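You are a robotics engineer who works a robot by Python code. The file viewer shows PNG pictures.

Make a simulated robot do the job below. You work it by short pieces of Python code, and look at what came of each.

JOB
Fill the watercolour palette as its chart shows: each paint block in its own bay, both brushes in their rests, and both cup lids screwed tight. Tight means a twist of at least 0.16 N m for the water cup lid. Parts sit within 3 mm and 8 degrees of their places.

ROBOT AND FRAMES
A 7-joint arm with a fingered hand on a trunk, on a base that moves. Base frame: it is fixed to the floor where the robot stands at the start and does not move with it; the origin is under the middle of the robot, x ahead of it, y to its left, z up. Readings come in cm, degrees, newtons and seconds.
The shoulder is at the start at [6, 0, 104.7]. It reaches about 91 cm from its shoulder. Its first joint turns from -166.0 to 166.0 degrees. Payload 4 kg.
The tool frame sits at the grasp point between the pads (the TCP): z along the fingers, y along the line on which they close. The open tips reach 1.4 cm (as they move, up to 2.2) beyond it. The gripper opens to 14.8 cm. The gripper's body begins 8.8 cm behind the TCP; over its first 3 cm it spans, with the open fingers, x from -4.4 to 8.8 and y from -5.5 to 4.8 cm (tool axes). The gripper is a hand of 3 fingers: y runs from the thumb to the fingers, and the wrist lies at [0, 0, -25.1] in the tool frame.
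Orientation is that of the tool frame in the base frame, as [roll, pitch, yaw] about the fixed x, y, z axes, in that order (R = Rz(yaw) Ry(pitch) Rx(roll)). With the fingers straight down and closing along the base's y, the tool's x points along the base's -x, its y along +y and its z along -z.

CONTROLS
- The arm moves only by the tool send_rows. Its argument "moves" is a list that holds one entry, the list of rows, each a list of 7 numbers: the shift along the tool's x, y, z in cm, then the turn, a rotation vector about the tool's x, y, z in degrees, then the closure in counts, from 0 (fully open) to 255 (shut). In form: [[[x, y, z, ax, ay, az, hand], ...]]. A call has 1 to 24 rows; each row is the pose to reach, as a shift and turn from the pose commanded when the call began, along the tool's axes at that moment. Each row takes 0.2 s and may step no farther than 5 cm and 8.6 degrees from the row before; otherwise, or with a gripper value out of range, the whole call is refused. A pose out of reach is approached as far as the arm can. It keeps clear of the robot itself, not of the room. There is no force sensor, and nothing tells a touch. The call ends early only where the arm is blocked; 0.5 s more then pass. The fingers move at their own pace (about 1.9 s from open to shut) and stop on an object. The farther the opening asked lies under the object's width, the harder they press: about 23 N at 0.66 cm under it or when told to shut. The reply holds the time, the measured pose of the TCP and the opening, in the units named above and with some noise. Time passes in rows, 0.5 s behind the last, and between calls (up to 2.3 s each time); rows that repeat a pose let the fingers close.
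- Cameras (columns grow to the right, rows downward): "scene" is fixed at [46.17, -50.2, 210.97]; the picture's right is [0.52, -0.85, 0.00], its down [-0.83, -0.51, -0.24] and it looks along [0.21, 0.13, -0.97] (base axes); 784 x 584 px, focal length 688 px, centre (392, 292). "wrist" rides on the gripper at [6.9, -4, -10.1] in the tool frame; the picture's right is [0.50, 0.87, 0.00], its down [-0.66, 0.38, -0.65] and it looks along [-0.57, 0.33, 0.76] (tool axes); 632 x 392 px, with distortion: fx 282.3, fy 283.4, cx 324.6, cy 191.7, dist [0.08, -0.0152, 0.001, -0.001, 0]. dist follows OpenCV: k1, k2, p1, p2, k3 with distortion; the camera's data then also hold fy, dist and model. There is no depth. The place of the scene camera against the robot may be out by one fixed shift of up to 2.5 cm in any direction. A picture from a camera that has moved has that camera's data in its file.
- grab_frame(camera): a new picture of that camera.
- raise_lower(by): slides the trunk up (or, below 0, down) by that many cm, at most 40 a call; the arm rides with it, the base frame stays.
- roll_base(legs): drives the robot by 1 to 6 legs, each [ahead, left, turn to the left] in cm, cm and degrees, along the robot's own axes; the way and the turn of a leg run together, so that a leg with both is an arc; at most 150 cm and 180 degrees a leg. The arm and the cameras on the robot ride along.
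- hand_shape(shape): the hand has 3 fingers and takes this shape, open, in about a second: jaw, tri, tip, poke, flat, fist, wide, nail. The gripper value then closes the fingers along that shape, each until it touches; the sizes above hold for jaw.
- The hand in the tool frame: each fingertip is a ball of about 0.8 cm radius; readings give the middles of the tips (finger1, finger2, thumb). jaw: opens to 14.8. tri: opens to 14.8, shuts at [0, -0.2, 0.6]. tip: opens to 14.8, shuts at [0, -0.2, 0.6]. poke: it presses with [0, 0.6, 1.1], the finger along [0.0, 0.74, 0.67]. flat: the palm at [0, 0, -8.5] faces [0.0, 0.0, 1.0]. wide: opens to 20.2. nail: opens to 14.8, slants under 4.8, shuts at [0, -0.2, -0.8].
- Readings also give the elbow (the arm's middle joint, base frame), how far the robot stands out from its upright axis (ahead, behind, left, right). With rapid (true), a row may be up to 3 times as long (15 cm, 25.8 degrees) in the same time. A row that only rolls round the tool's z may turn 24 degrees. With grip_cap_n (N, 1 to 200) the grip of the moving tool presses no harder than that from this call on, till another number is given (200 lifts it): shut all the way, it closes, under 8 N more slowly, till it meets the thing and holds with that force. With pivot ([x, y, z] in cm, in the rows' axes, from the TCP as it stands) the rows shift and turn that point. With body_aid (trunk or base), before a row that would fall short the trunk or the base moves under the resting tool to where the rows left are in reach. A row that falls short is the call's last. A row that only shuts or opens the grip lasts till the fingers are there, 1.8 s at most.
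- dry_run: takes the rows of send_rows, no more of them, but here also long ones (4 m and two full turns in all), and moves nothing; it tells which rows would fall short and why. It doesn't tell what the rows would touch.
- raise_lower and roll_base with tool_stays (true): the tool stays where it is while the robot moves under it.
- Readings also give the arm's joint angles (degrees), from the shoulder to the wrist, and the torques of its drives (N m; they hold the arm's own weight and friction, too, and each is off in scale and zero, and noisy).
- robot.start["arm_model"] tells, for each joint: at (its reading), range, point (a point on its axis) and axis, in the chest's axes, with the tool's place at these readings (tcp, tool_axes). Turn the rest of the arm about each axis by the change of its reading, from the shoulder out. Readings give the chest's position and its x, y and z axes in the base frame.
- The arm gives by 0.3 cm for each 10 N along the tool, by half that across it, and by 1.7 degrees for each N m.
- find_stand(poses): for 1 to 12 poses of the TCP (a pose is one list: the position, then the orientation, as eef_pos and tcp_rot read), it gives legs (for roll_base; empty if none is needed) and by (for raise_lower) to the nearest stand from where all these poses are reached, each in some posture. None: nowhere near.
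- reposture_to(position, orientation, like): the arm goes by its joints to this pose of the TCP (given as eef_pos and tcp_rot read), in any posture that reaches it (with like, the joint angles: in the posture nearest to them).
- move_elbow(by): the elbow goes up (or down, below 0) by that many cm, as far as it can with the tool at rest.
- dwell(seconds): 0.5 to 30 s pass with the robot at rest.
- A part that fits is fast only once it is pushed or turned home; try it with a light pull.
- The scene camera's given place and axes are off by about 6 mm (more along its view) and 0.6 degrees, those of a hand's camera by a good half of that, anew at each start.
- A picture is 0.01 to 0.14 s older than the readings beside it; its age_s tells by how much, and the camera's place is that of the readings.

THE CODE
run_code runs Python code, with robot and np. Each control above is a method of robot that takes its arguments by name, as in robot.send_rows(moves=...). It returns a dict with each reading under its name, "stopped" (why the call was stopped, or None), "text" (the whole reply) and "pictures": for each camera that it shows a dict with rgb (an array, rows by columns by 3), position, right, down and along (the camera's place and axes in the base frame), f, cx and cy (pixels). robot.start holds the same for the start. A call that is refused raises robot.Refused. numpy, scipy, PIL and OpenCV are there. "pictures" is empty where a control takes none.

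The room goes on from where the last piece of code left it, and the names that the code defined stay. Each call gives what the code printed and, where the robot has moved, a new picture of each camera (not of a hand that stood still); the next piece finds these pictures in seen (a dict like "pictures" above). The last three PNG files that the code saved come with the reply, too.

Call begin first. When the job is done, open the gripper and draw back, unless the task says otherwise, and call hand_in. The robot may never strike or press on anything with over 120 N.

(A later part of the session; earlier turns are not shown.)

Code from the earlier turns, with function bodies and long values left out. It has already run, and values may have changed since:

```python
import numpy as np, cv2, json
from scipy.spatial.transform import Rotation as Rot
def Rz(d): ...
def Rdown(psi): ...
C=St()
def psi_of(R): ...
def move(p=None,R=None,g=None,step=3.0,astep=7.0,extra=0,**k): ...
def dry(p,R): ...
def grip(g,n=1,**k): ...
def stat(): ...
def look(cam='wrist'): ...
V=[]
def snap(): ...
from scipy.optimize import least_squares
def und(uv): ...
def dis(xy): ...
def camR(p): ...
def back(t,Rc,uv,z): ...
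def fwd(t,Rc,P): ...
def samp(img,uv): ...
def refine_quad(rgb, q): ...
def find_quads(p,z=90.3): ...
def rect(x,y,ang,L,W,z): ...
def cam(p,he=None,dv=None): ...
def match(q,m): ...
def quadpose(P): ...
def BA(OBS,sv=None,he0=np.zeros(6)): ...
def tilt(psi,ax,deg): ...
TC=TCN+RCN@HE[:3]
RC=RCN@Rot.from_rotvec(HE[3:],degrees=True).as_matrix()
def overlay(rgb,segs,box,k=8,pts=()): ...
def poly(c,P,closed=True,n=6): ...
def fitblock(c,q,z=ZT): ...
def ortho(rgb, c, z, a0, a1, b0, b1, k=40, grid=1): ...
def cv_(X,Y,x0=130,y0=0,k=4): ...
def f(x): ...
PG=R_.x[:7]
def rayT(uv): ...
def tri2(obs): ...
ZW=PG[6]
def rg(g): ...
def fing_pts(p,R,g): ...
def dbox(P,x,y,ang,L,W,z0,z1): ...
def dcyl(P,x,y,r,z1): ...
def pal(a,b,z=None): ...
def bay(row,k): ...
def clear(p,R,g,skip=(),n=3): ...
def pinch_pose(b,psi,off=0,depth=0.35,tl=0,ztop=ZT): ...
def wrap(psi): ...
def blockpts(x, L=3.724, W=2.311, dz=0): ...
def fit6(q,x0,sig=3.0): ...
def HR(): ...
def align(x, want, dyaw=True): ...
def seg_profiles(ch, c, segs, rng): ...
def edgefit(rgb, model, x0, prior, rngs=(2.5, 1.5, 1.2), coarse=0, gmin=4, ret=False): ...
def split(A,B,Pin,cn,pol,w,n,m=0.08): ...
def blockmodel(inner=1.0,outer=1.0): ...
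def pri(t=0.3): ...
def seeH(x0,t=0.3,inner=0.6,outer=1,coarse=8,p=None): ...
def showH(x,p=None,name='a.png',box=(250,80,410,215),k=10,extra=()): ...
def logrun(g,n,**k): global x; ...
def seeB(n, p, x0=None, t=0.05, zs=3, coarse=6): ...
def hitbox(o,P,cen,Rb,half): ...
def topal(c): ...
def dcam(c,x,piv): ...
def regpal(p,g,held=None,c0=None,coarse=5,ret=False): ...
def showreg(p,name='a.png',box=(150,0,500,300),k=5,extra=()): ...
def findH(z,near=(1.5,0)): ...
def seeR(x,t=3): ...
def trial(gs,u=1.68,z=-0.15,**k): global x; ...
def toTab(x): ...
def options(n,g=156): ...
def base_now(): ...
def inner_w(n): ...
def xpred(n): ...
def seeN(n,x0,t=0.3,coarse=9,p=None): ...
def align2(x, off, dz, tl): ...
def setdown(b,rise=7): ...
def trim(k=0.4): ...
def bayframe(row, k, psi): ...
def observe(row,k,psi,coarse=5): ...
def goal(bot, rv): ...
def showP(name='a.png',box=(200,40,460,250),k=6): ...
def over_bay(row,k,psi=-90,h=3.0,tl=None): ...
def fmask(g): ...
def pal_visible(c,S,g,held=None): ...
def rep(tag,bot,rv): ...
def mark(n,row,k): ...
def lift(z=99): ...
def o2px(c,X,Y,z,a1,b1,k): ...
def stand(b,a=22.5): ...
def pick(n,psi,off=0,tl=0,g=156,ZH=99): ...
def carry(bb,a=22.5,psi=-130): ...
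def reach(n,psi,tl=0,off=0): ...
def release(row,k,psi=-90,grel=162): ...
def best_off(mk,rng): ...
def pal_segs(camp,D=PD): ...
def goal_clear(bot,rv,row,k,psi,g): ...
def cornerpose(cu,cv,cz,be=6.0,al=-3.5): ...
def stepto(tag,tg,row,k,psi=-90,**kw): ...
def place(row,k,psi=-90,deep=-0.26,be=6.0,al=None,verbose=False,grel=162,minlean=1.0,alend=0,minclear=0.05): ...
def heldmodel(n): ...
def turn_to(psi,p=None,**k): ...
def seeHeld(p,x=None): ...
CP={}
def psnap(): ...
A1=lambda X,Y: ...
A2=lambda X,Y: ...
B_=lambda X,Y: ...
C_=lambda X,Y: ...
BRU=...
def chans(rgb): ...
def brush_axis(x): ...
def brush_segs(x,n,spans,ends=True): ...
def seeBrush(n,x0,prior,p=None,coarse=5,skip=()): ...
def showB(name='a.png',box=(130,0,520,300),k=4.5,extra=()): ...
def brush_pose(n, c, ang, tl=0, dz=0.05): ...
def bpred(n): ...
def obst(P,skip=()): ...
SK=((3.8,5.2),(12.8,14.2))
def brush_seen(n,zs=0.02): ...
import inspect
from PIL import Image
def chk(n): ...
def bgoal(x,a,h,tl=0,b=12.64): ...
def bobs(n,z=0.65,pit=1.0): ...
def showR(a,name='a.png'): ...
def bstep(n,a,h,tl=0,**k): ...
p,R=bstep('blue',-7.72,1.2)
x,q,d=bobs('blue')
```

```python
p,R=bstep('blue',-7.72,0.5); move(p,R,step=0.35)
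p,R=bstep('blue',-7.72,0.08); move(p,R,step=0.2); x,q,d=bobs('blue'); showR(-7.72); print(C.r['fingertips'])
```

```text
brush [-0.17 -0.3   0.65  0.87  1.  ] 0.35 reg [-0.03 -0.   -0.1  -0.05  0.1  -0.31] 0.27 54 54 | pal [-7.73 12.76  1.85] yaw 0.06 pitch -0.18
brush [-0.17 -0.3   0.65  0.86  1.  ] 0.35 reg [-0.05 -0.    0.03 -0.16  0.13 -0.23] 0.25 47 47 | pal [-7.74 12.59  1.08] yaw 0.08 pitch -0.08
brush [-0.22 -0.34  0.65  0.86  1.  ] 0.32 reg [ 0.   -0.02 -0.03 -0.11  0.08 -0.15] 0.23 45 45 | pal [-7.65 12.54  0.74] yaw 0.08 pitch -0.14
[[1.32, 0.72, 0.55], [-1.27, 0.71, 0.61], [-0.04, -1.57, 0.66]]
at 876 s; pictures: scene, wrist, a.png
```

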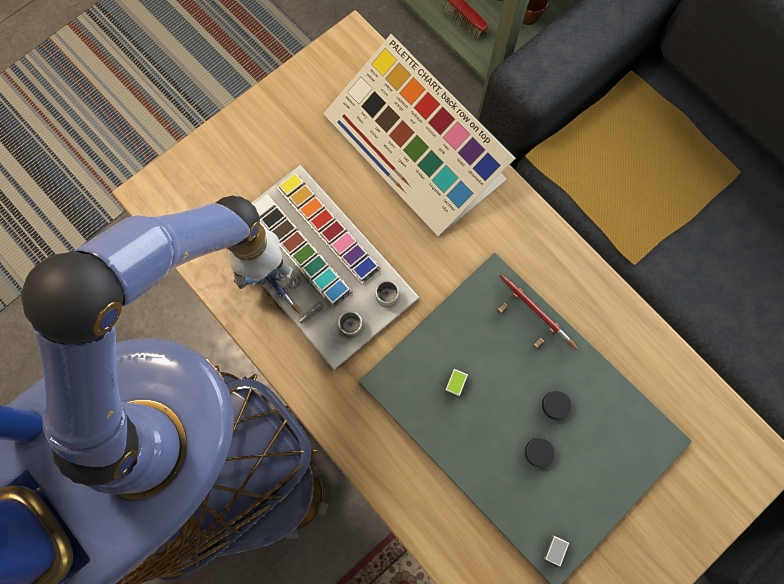

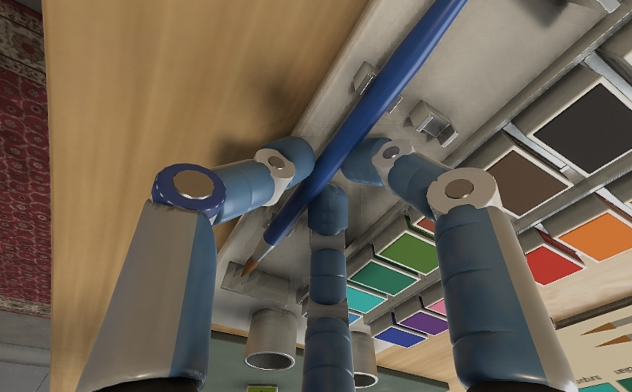

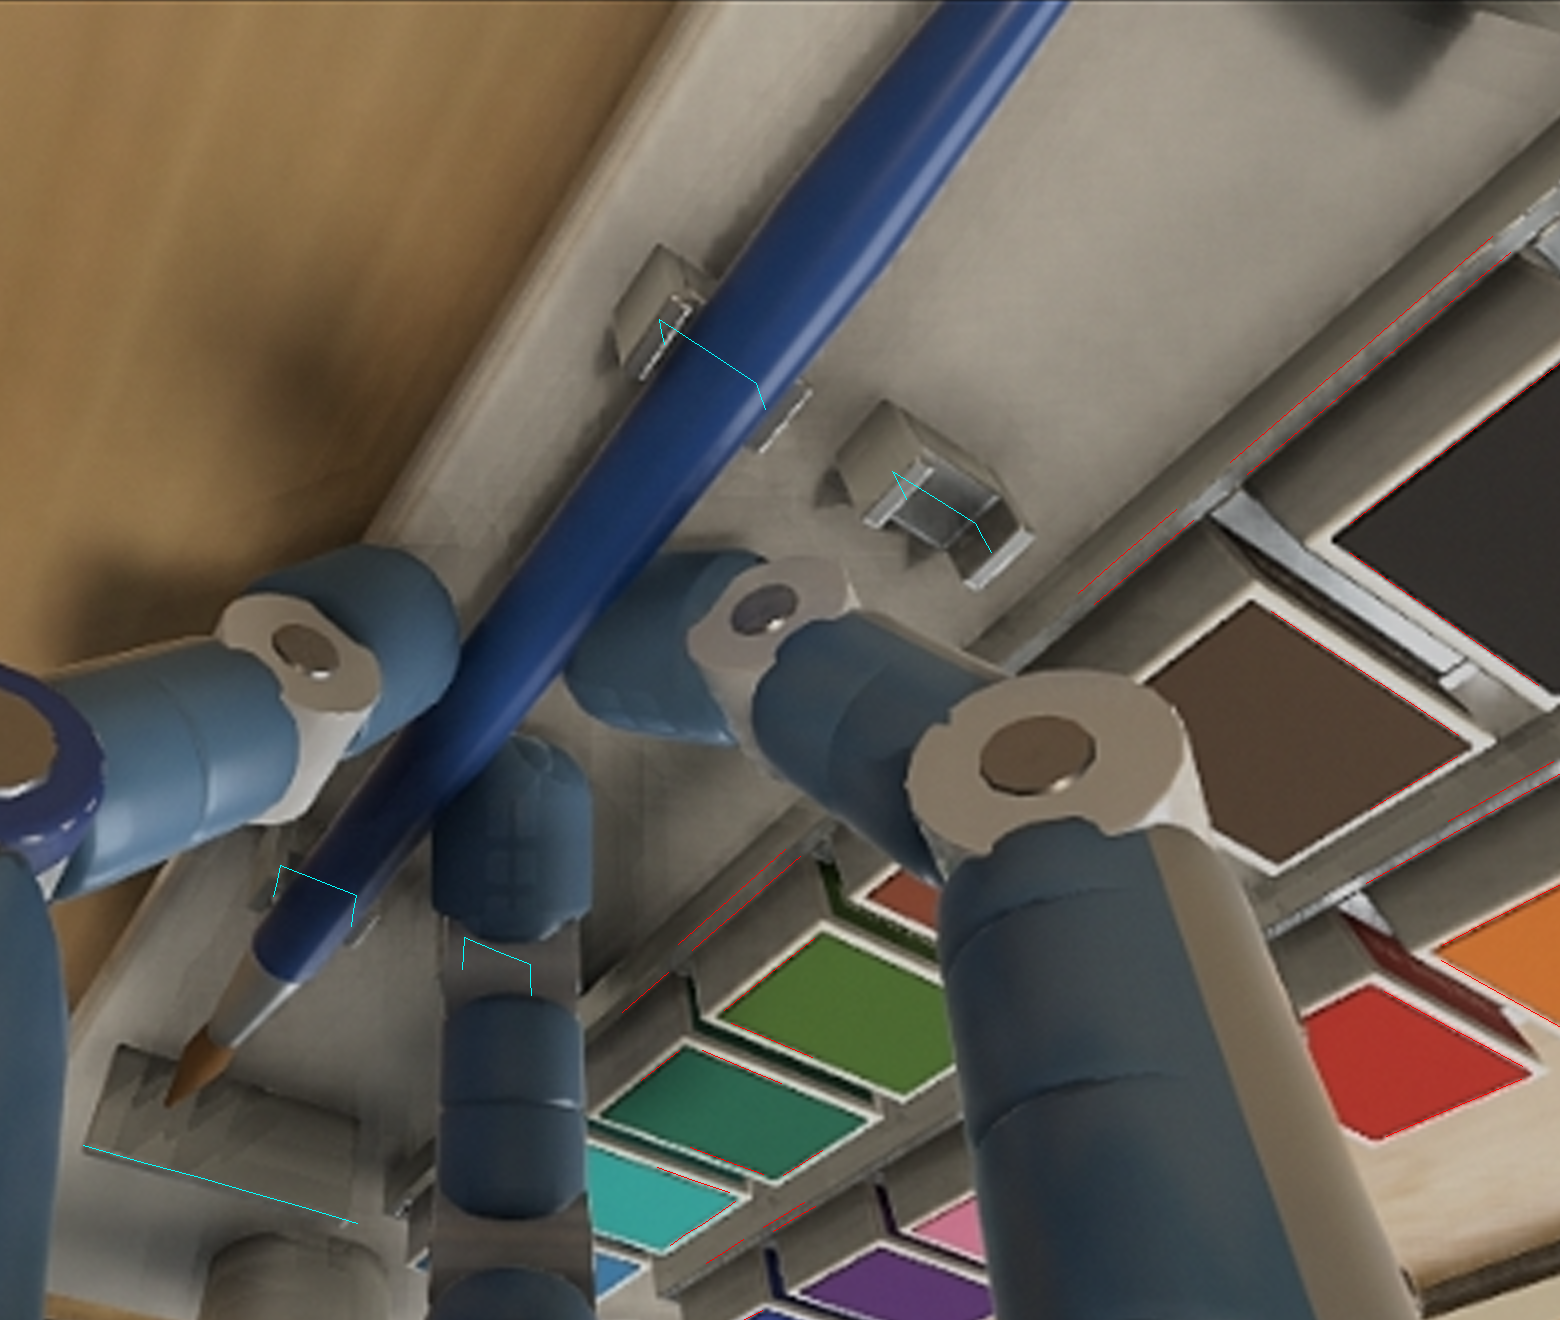

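```python
move(C.p+[-0.04,0.08,0],step=0.2); x,q,d=bobs('blue')
grip(212); grip(205); x,q,d=bobs('blue'); print(C.r['fingertips'])
move(C.p+[0,0,2],step=0.5); move(C.p+[0,0,3],step=1.5); trim()
BRU['blue']['c']=pal(-7.72,12.64,ZW+0.66); BRU['blue']['ang']=89.75
def bpal(n,a,z=0.66):
    p=look(); c,cor,err,nf,ns=regpal(p,C.g); Rt=c[1]@RC.T; pt=c[0]-Rt@TC
    def tox(y):
        o=Rt.T@(np.array([y[0],y[1],z])-pt); e=Rt.T@Rz(90+y[2])@np.array([1.,0,0]); return np.r_[o,np.degrees(np.arcsin(e[1])),np.degrees(np.arctan2(-e[2],e[0]))]
    y0=np.array([a,12.64,0.]); seeBrush(n,tox(y0),[1,1,.01,2,.1],p=p,skip=SK); _,_,keep,ends,_=C.bs
    y,res,J=edgefit(p['rgb'],lambda y:((TC,RC),brush_segs(tox(y),n,keep,ends)),y0,np.array([1,1,3.]),rngs=(3,2,1.5),coarse=4,gmin=2,ret=True)
    C.bs=(tox(y),n,keep,ends,J); C.bo=(p,c); print(n,'in palette',y.round(2),round(float(np.median(np.abs(res))),2),len(J),ends,'reg',cor.round(2),round(err,2),nf); return y
bpal('blue',-7.72); showB('a.png')
```

```text
brush [-0.21 -0.34  0.65  0.79  1.  ] 0.42 reg [-0.09  0.08 -0.01 -0.14  0.11 -0.24] 0.25 44 45 | pal [-7.65 12.72  0.83] yaw 0.17 pitch -0.11
brush [-0.1  -0.36  0.65  0.87  1.  ] 0.36 reg [-0.09  0.08 -0.   -0.12  0.15 -0.17] 0.21 45 45 | pal [-7.67 12.82  0.83] yaw 0.14 pitch -0.07
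[[1.96, 1.07, 0.57], [-1.99, 1.08, 0.57], [0.03, -2.23, 0.62]]
blue in palette [-7.65 12.7  -0.26] 0.1 19 True reg [-0.1   0.13  0.1  -0.12  0.07 -0.23] 0.22 56
at 880 s; pictures: scene, wrist, a.png
```

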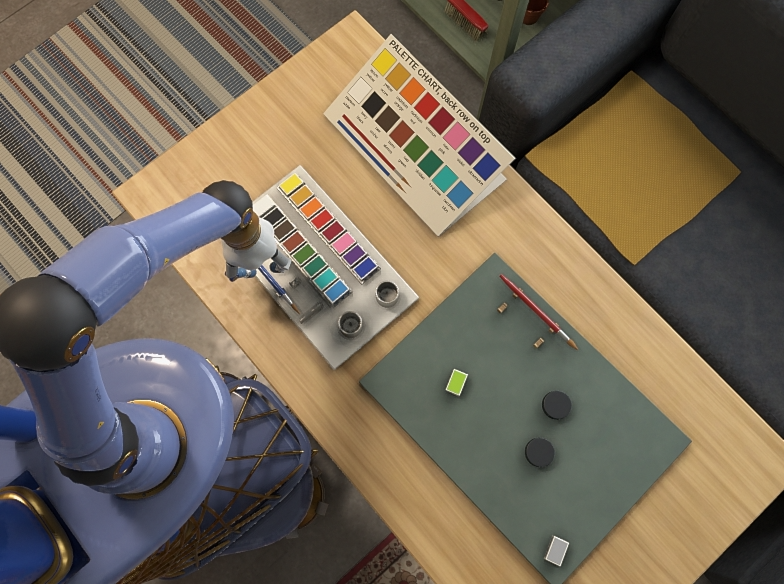

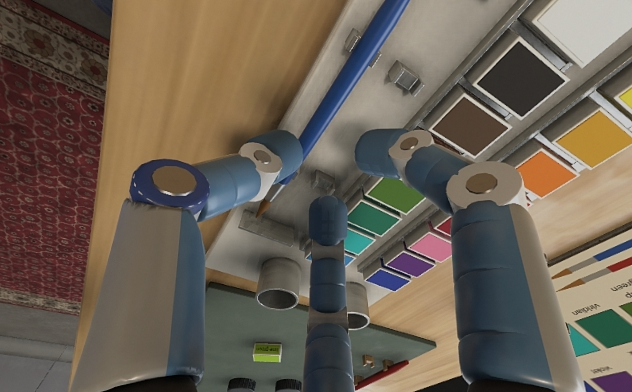

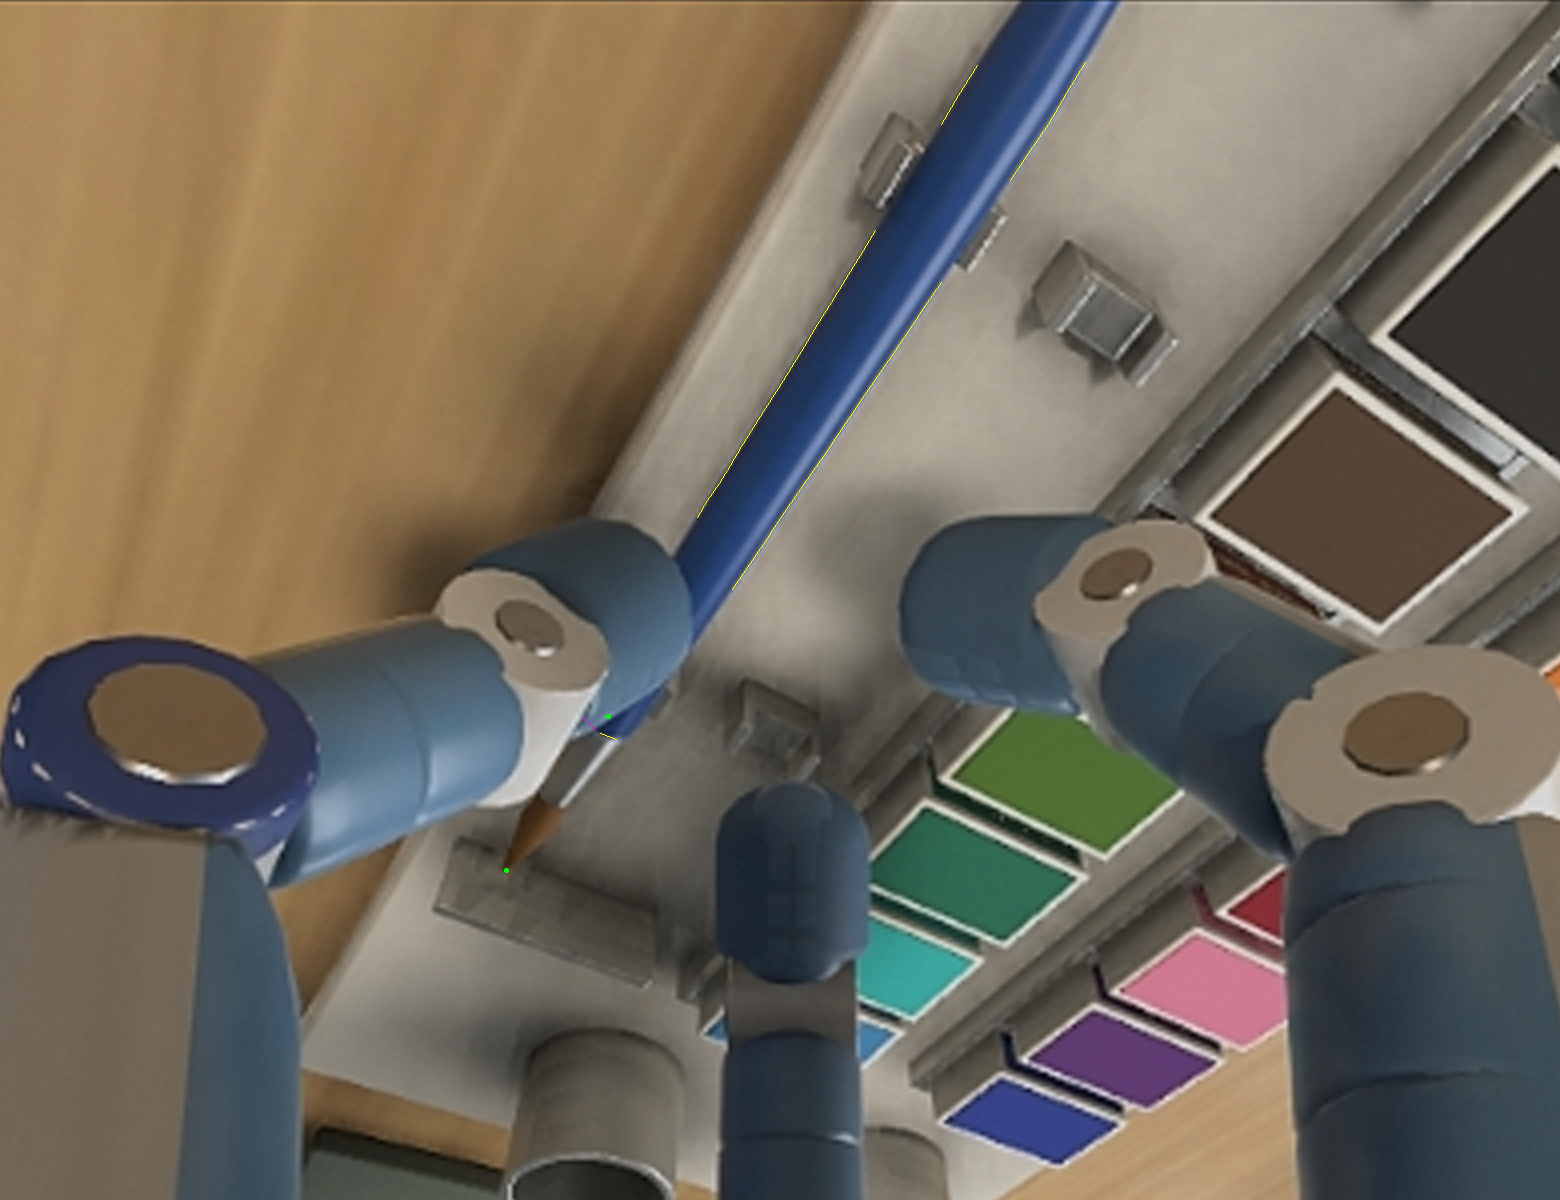

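```python
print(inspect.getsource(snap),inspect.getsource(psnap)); print(len(V),type(CP), len(CP))
move([66,7,99],step=2.5); turn_to(-180,[67,7,99],g=150)
bpal('blue',-7.72); showB('a.png',box=(100,0,560,200),k=4)
turn_to(-180,[73,-8,100])
p=look(); c,cor,err,nf,ns=regpal(p,C.g); print(cor.round(2),err,nf); CV=[(p,c)]
Image.fromarray(p['rgb']).resize((1896,1176),Image.LANCZOS).save('b.png')
```

```text
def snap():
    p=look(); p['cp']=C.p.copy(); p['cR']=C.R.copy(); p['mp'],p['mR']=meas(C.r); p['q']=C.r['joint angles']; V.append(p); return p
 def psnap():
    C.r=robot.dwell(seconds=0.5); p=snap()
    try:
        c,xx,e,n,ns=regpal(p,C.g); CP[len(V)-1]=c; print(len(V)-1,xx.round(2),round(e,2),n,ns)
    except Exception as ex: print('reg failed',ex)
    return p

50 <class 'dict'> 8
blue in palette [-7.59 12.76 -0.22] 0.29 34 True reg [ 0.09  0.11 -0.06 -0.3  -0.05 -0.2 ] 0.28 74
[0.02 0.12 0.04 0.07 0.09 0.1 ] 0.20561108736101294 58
at 884 s; pictures: scene, wrist, a.png, b.png
```

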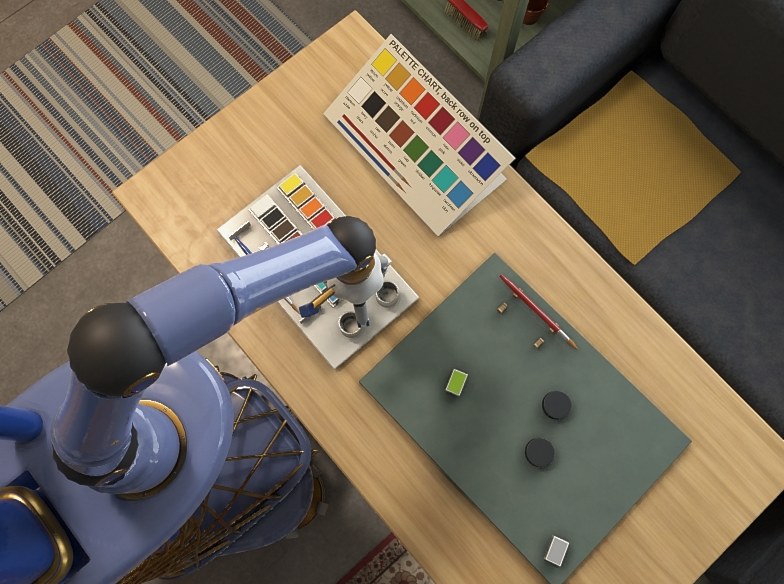

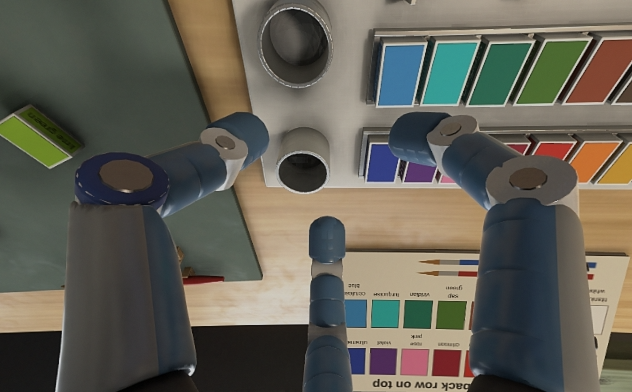

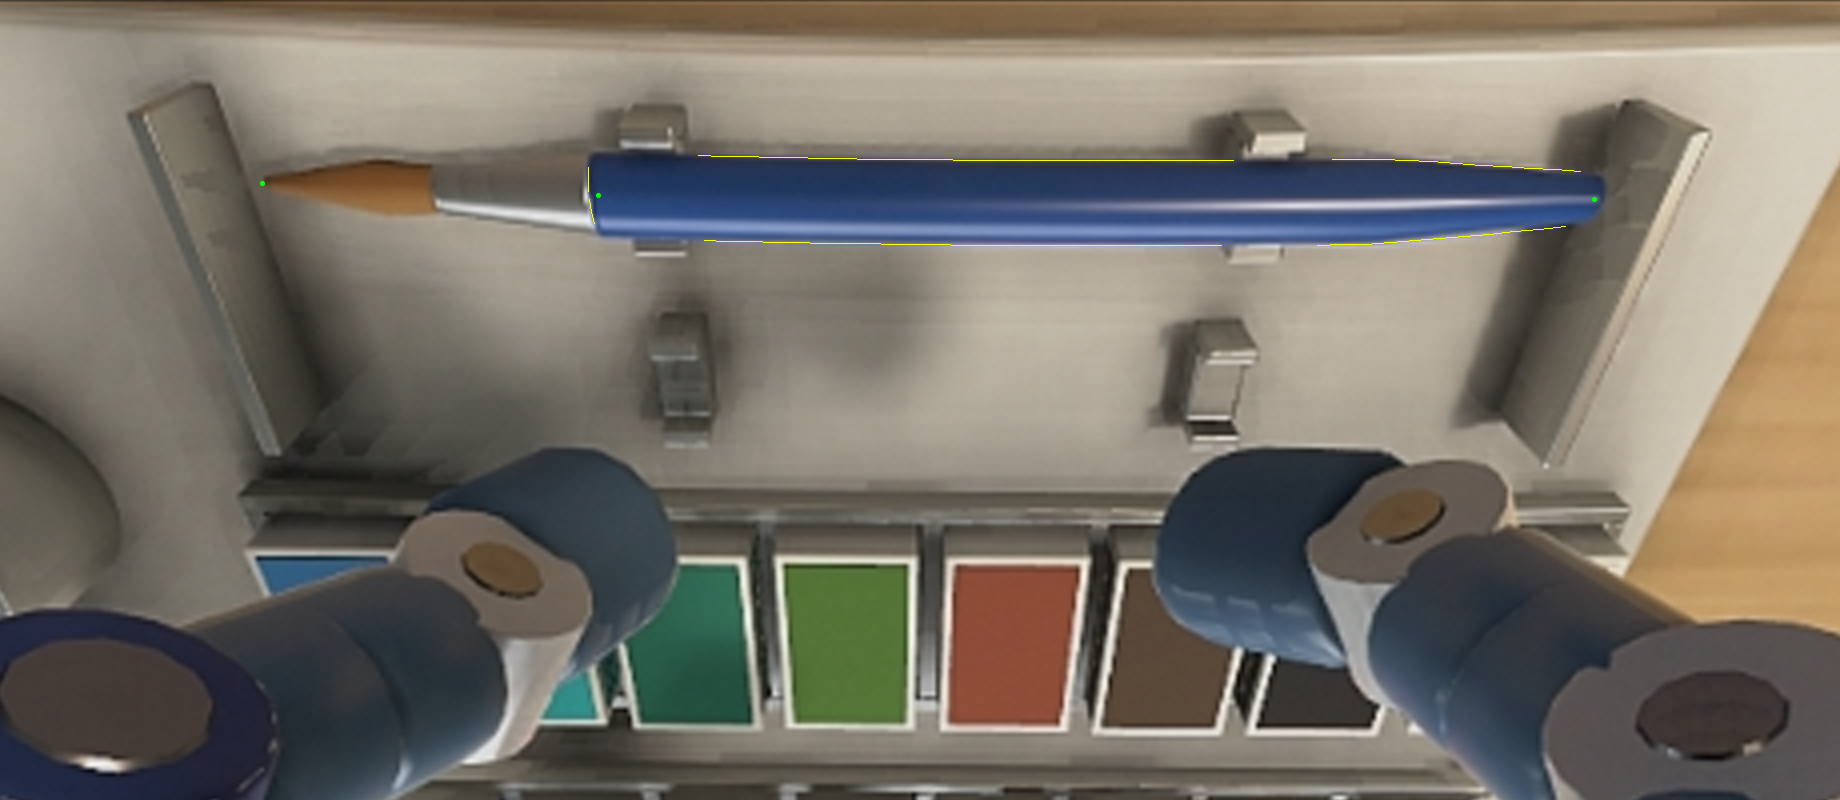

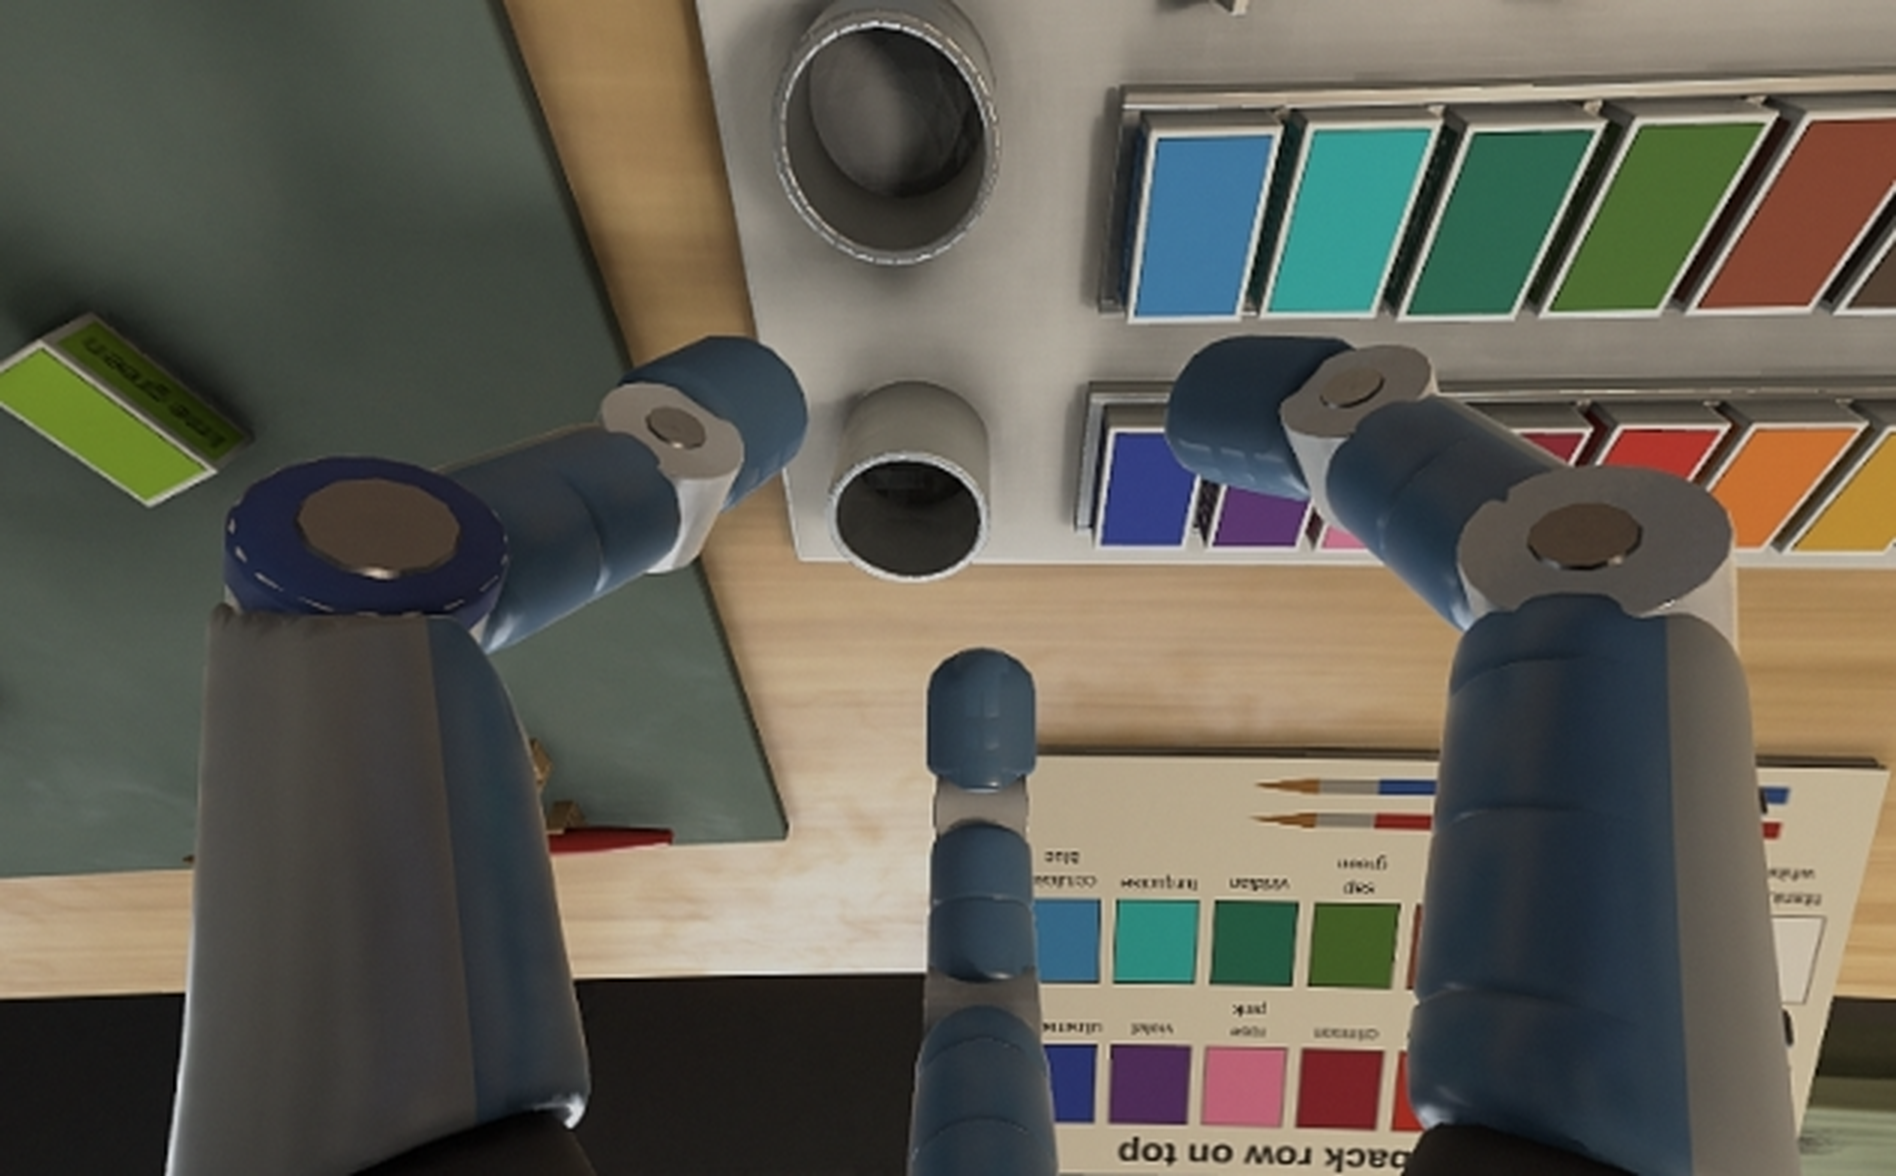

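```python
def cview():
    C.r=robot.dwell(seconds=0.5); p=look(); c,cor,err,nf,ns=regpal(p,C.g); print(cor.round(2),round(err,2),nf); CV.append((p,c)); return p
turn_to(-180,[70,-8,98.5],g=110); cview()
turn_to(-180,[79,-8,99]); cview()
turn_to(-90,[74,-6,99]); cview()
ims=[]
for p,c in CV:
    segs=[]
    for a in(-1.75,6.95):
        for z,r in((3.6,2.1),(-0.52,2.1)):
            segs.append((fwd(*c,np.array([[a+r*np.cos(t),-4.42+r*np.sin(t),z] for t in np.linspace(0,2*np.pi,50)])),'red'))
    ims.append(overlay(p['rgb'],segs,(160,0,480,240),3,[]))
W=Image.new('RGB',(1920,1440))
for i,im in enumerate(ims): W.paste(im,((i%2)*960,(i//2)*720))
W.save('a.png')
```

```text
[-0.02  0.01  0.04  0.01  0.06 -0.14] 0.18 59
[ 0.01 -0.    0.1  -0.08  0.04 -0.04] 0.13 40
[ 0.16 -0.04  0.03  0.02  0.02  0.07] 0.16 69
at 890 s; pictures: scene, wrist, a.png
```

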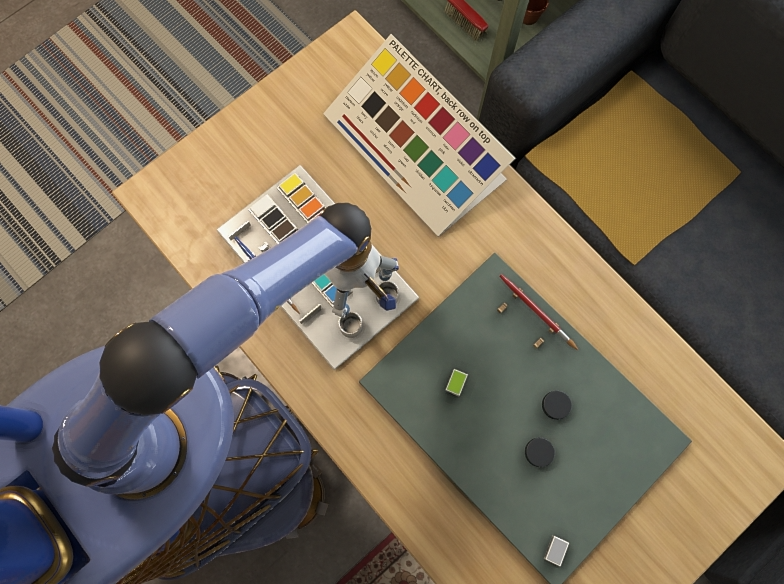

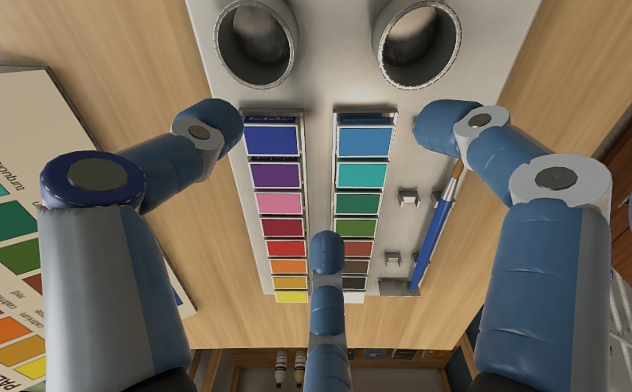

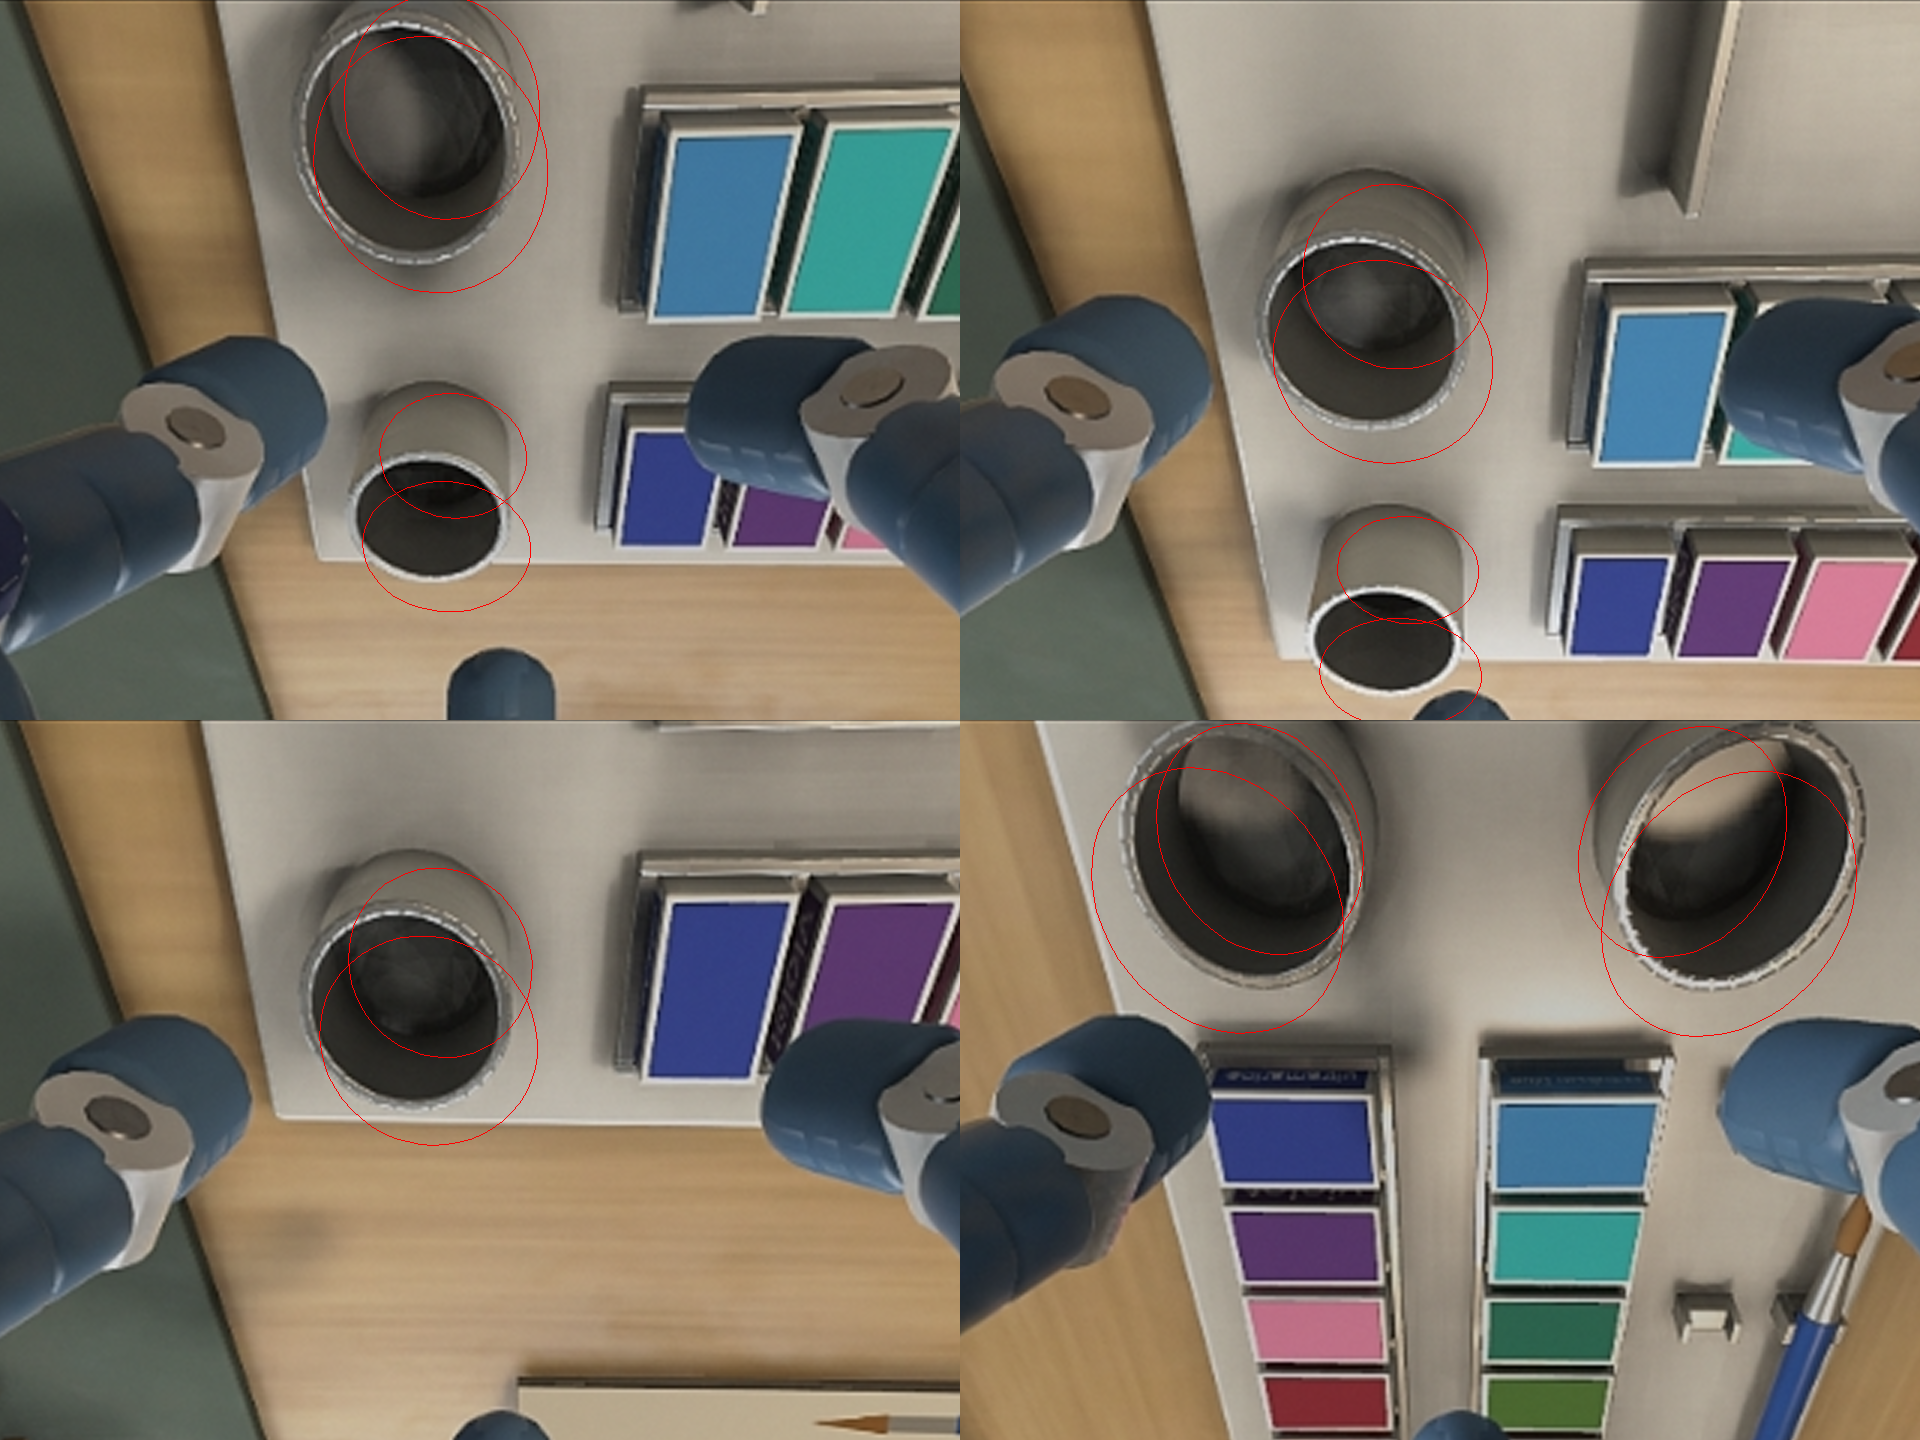

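```python
pts={0:{0:[(400,27),(415,251),(305,130),(505,150)],1:[(425,462),(432,572),(357,517),(502,522)]},
1:{0:[(1355,245),(1372,421),(1271,330),(1456,335)],1:[(1385,593),(1390,689),(1314,640),(1457,642)]},
2:{1:[(400,915),(415,1100),(313,1003),(498,1012)]},
3:{1:[(1133,820),(1260,975),(1350,885)],0:[(1851,825),(1705,980),(1625,895),(1775,735)]}}
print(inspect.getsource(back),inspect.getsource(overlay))
def rayz(c,uv,z):
    K=np.array([[282.3,0,324.6],[0,283.4,191.7],[0,0,1]])
    return None
TH=np.linspace(0,2*np.pi,240,endpoint=False)
def circ(c,a,b,z,r,th=TH): return fwd(*c,np.c_[a+r*np.cos(th),b+r*np.sin(th),np.full(len(th),z)])
def f(x):
    o=[]
    for v,d in pts.items():
        for k,L in d.items():
            uv=circ(CV[v][1],x[2*k],x[2*k+1],x[4],x[5])
            for (X,Y) in L:
                q=np.array([(X-(v%2)*960)/3+160-0.5,(Y-(v//2)*720)/3-0.5]); j=np.argmin(np.linalg.norm(uv-q,axis=1)); t=uv[(j+1)%240]-uv[j-1]; n=np.array([t[1],-t[0]])/np.linalg.norm(t); o.append((q-uv[j])@n)
    return np.array(o)
Rr=least_squares(f,[-1.8,-4.8,6.9,-4.8,3,1.8]); print(Rr.x.round(2),np.abs(Rr.fun).mean().round(2)); xc=Rr.x
ims=[]
for p,c in CV:
    segs=[]
    for k in(0,1):
        for z,r,col in((xc[4],xc[5],'red'),(xc[4],2.1,'yellow'),(-0.52,2.1,'cyan')):
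            segs.append((circ(c,xc[2*k],xc[2*k+1],z,r),col))
    ims.append(overlay(p['rgb'],segs,(160,0,480,240),3,[]))
W=Image.new('RGB',(1920,1440))
for i,im in enumerate(ims): W.paste(im,((i%2)*960,(i//2)*720))
W.save('a.png')
```

```text
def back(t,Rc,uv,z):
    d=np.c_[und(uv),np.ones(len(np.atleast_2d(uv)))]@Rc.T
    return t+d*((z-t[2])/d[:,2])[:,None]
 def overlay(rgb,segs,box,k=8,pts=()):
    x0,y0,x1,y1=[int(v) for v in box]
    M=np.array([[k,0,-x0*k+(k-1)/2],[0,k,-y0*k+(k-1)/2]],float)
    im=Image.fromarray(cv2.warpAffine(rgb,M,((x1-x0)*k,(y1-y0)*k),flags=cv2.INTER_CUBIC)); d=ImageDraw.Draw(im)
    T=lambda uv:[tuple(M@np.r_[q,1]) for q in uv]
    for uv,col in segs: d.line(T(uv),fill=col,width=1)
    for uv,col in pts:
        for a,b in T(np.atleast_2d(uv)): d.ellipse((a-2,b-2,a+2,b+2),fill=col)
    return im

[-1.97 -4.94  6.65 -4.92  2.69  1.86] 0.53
at 890 s; pictures: a.png
```

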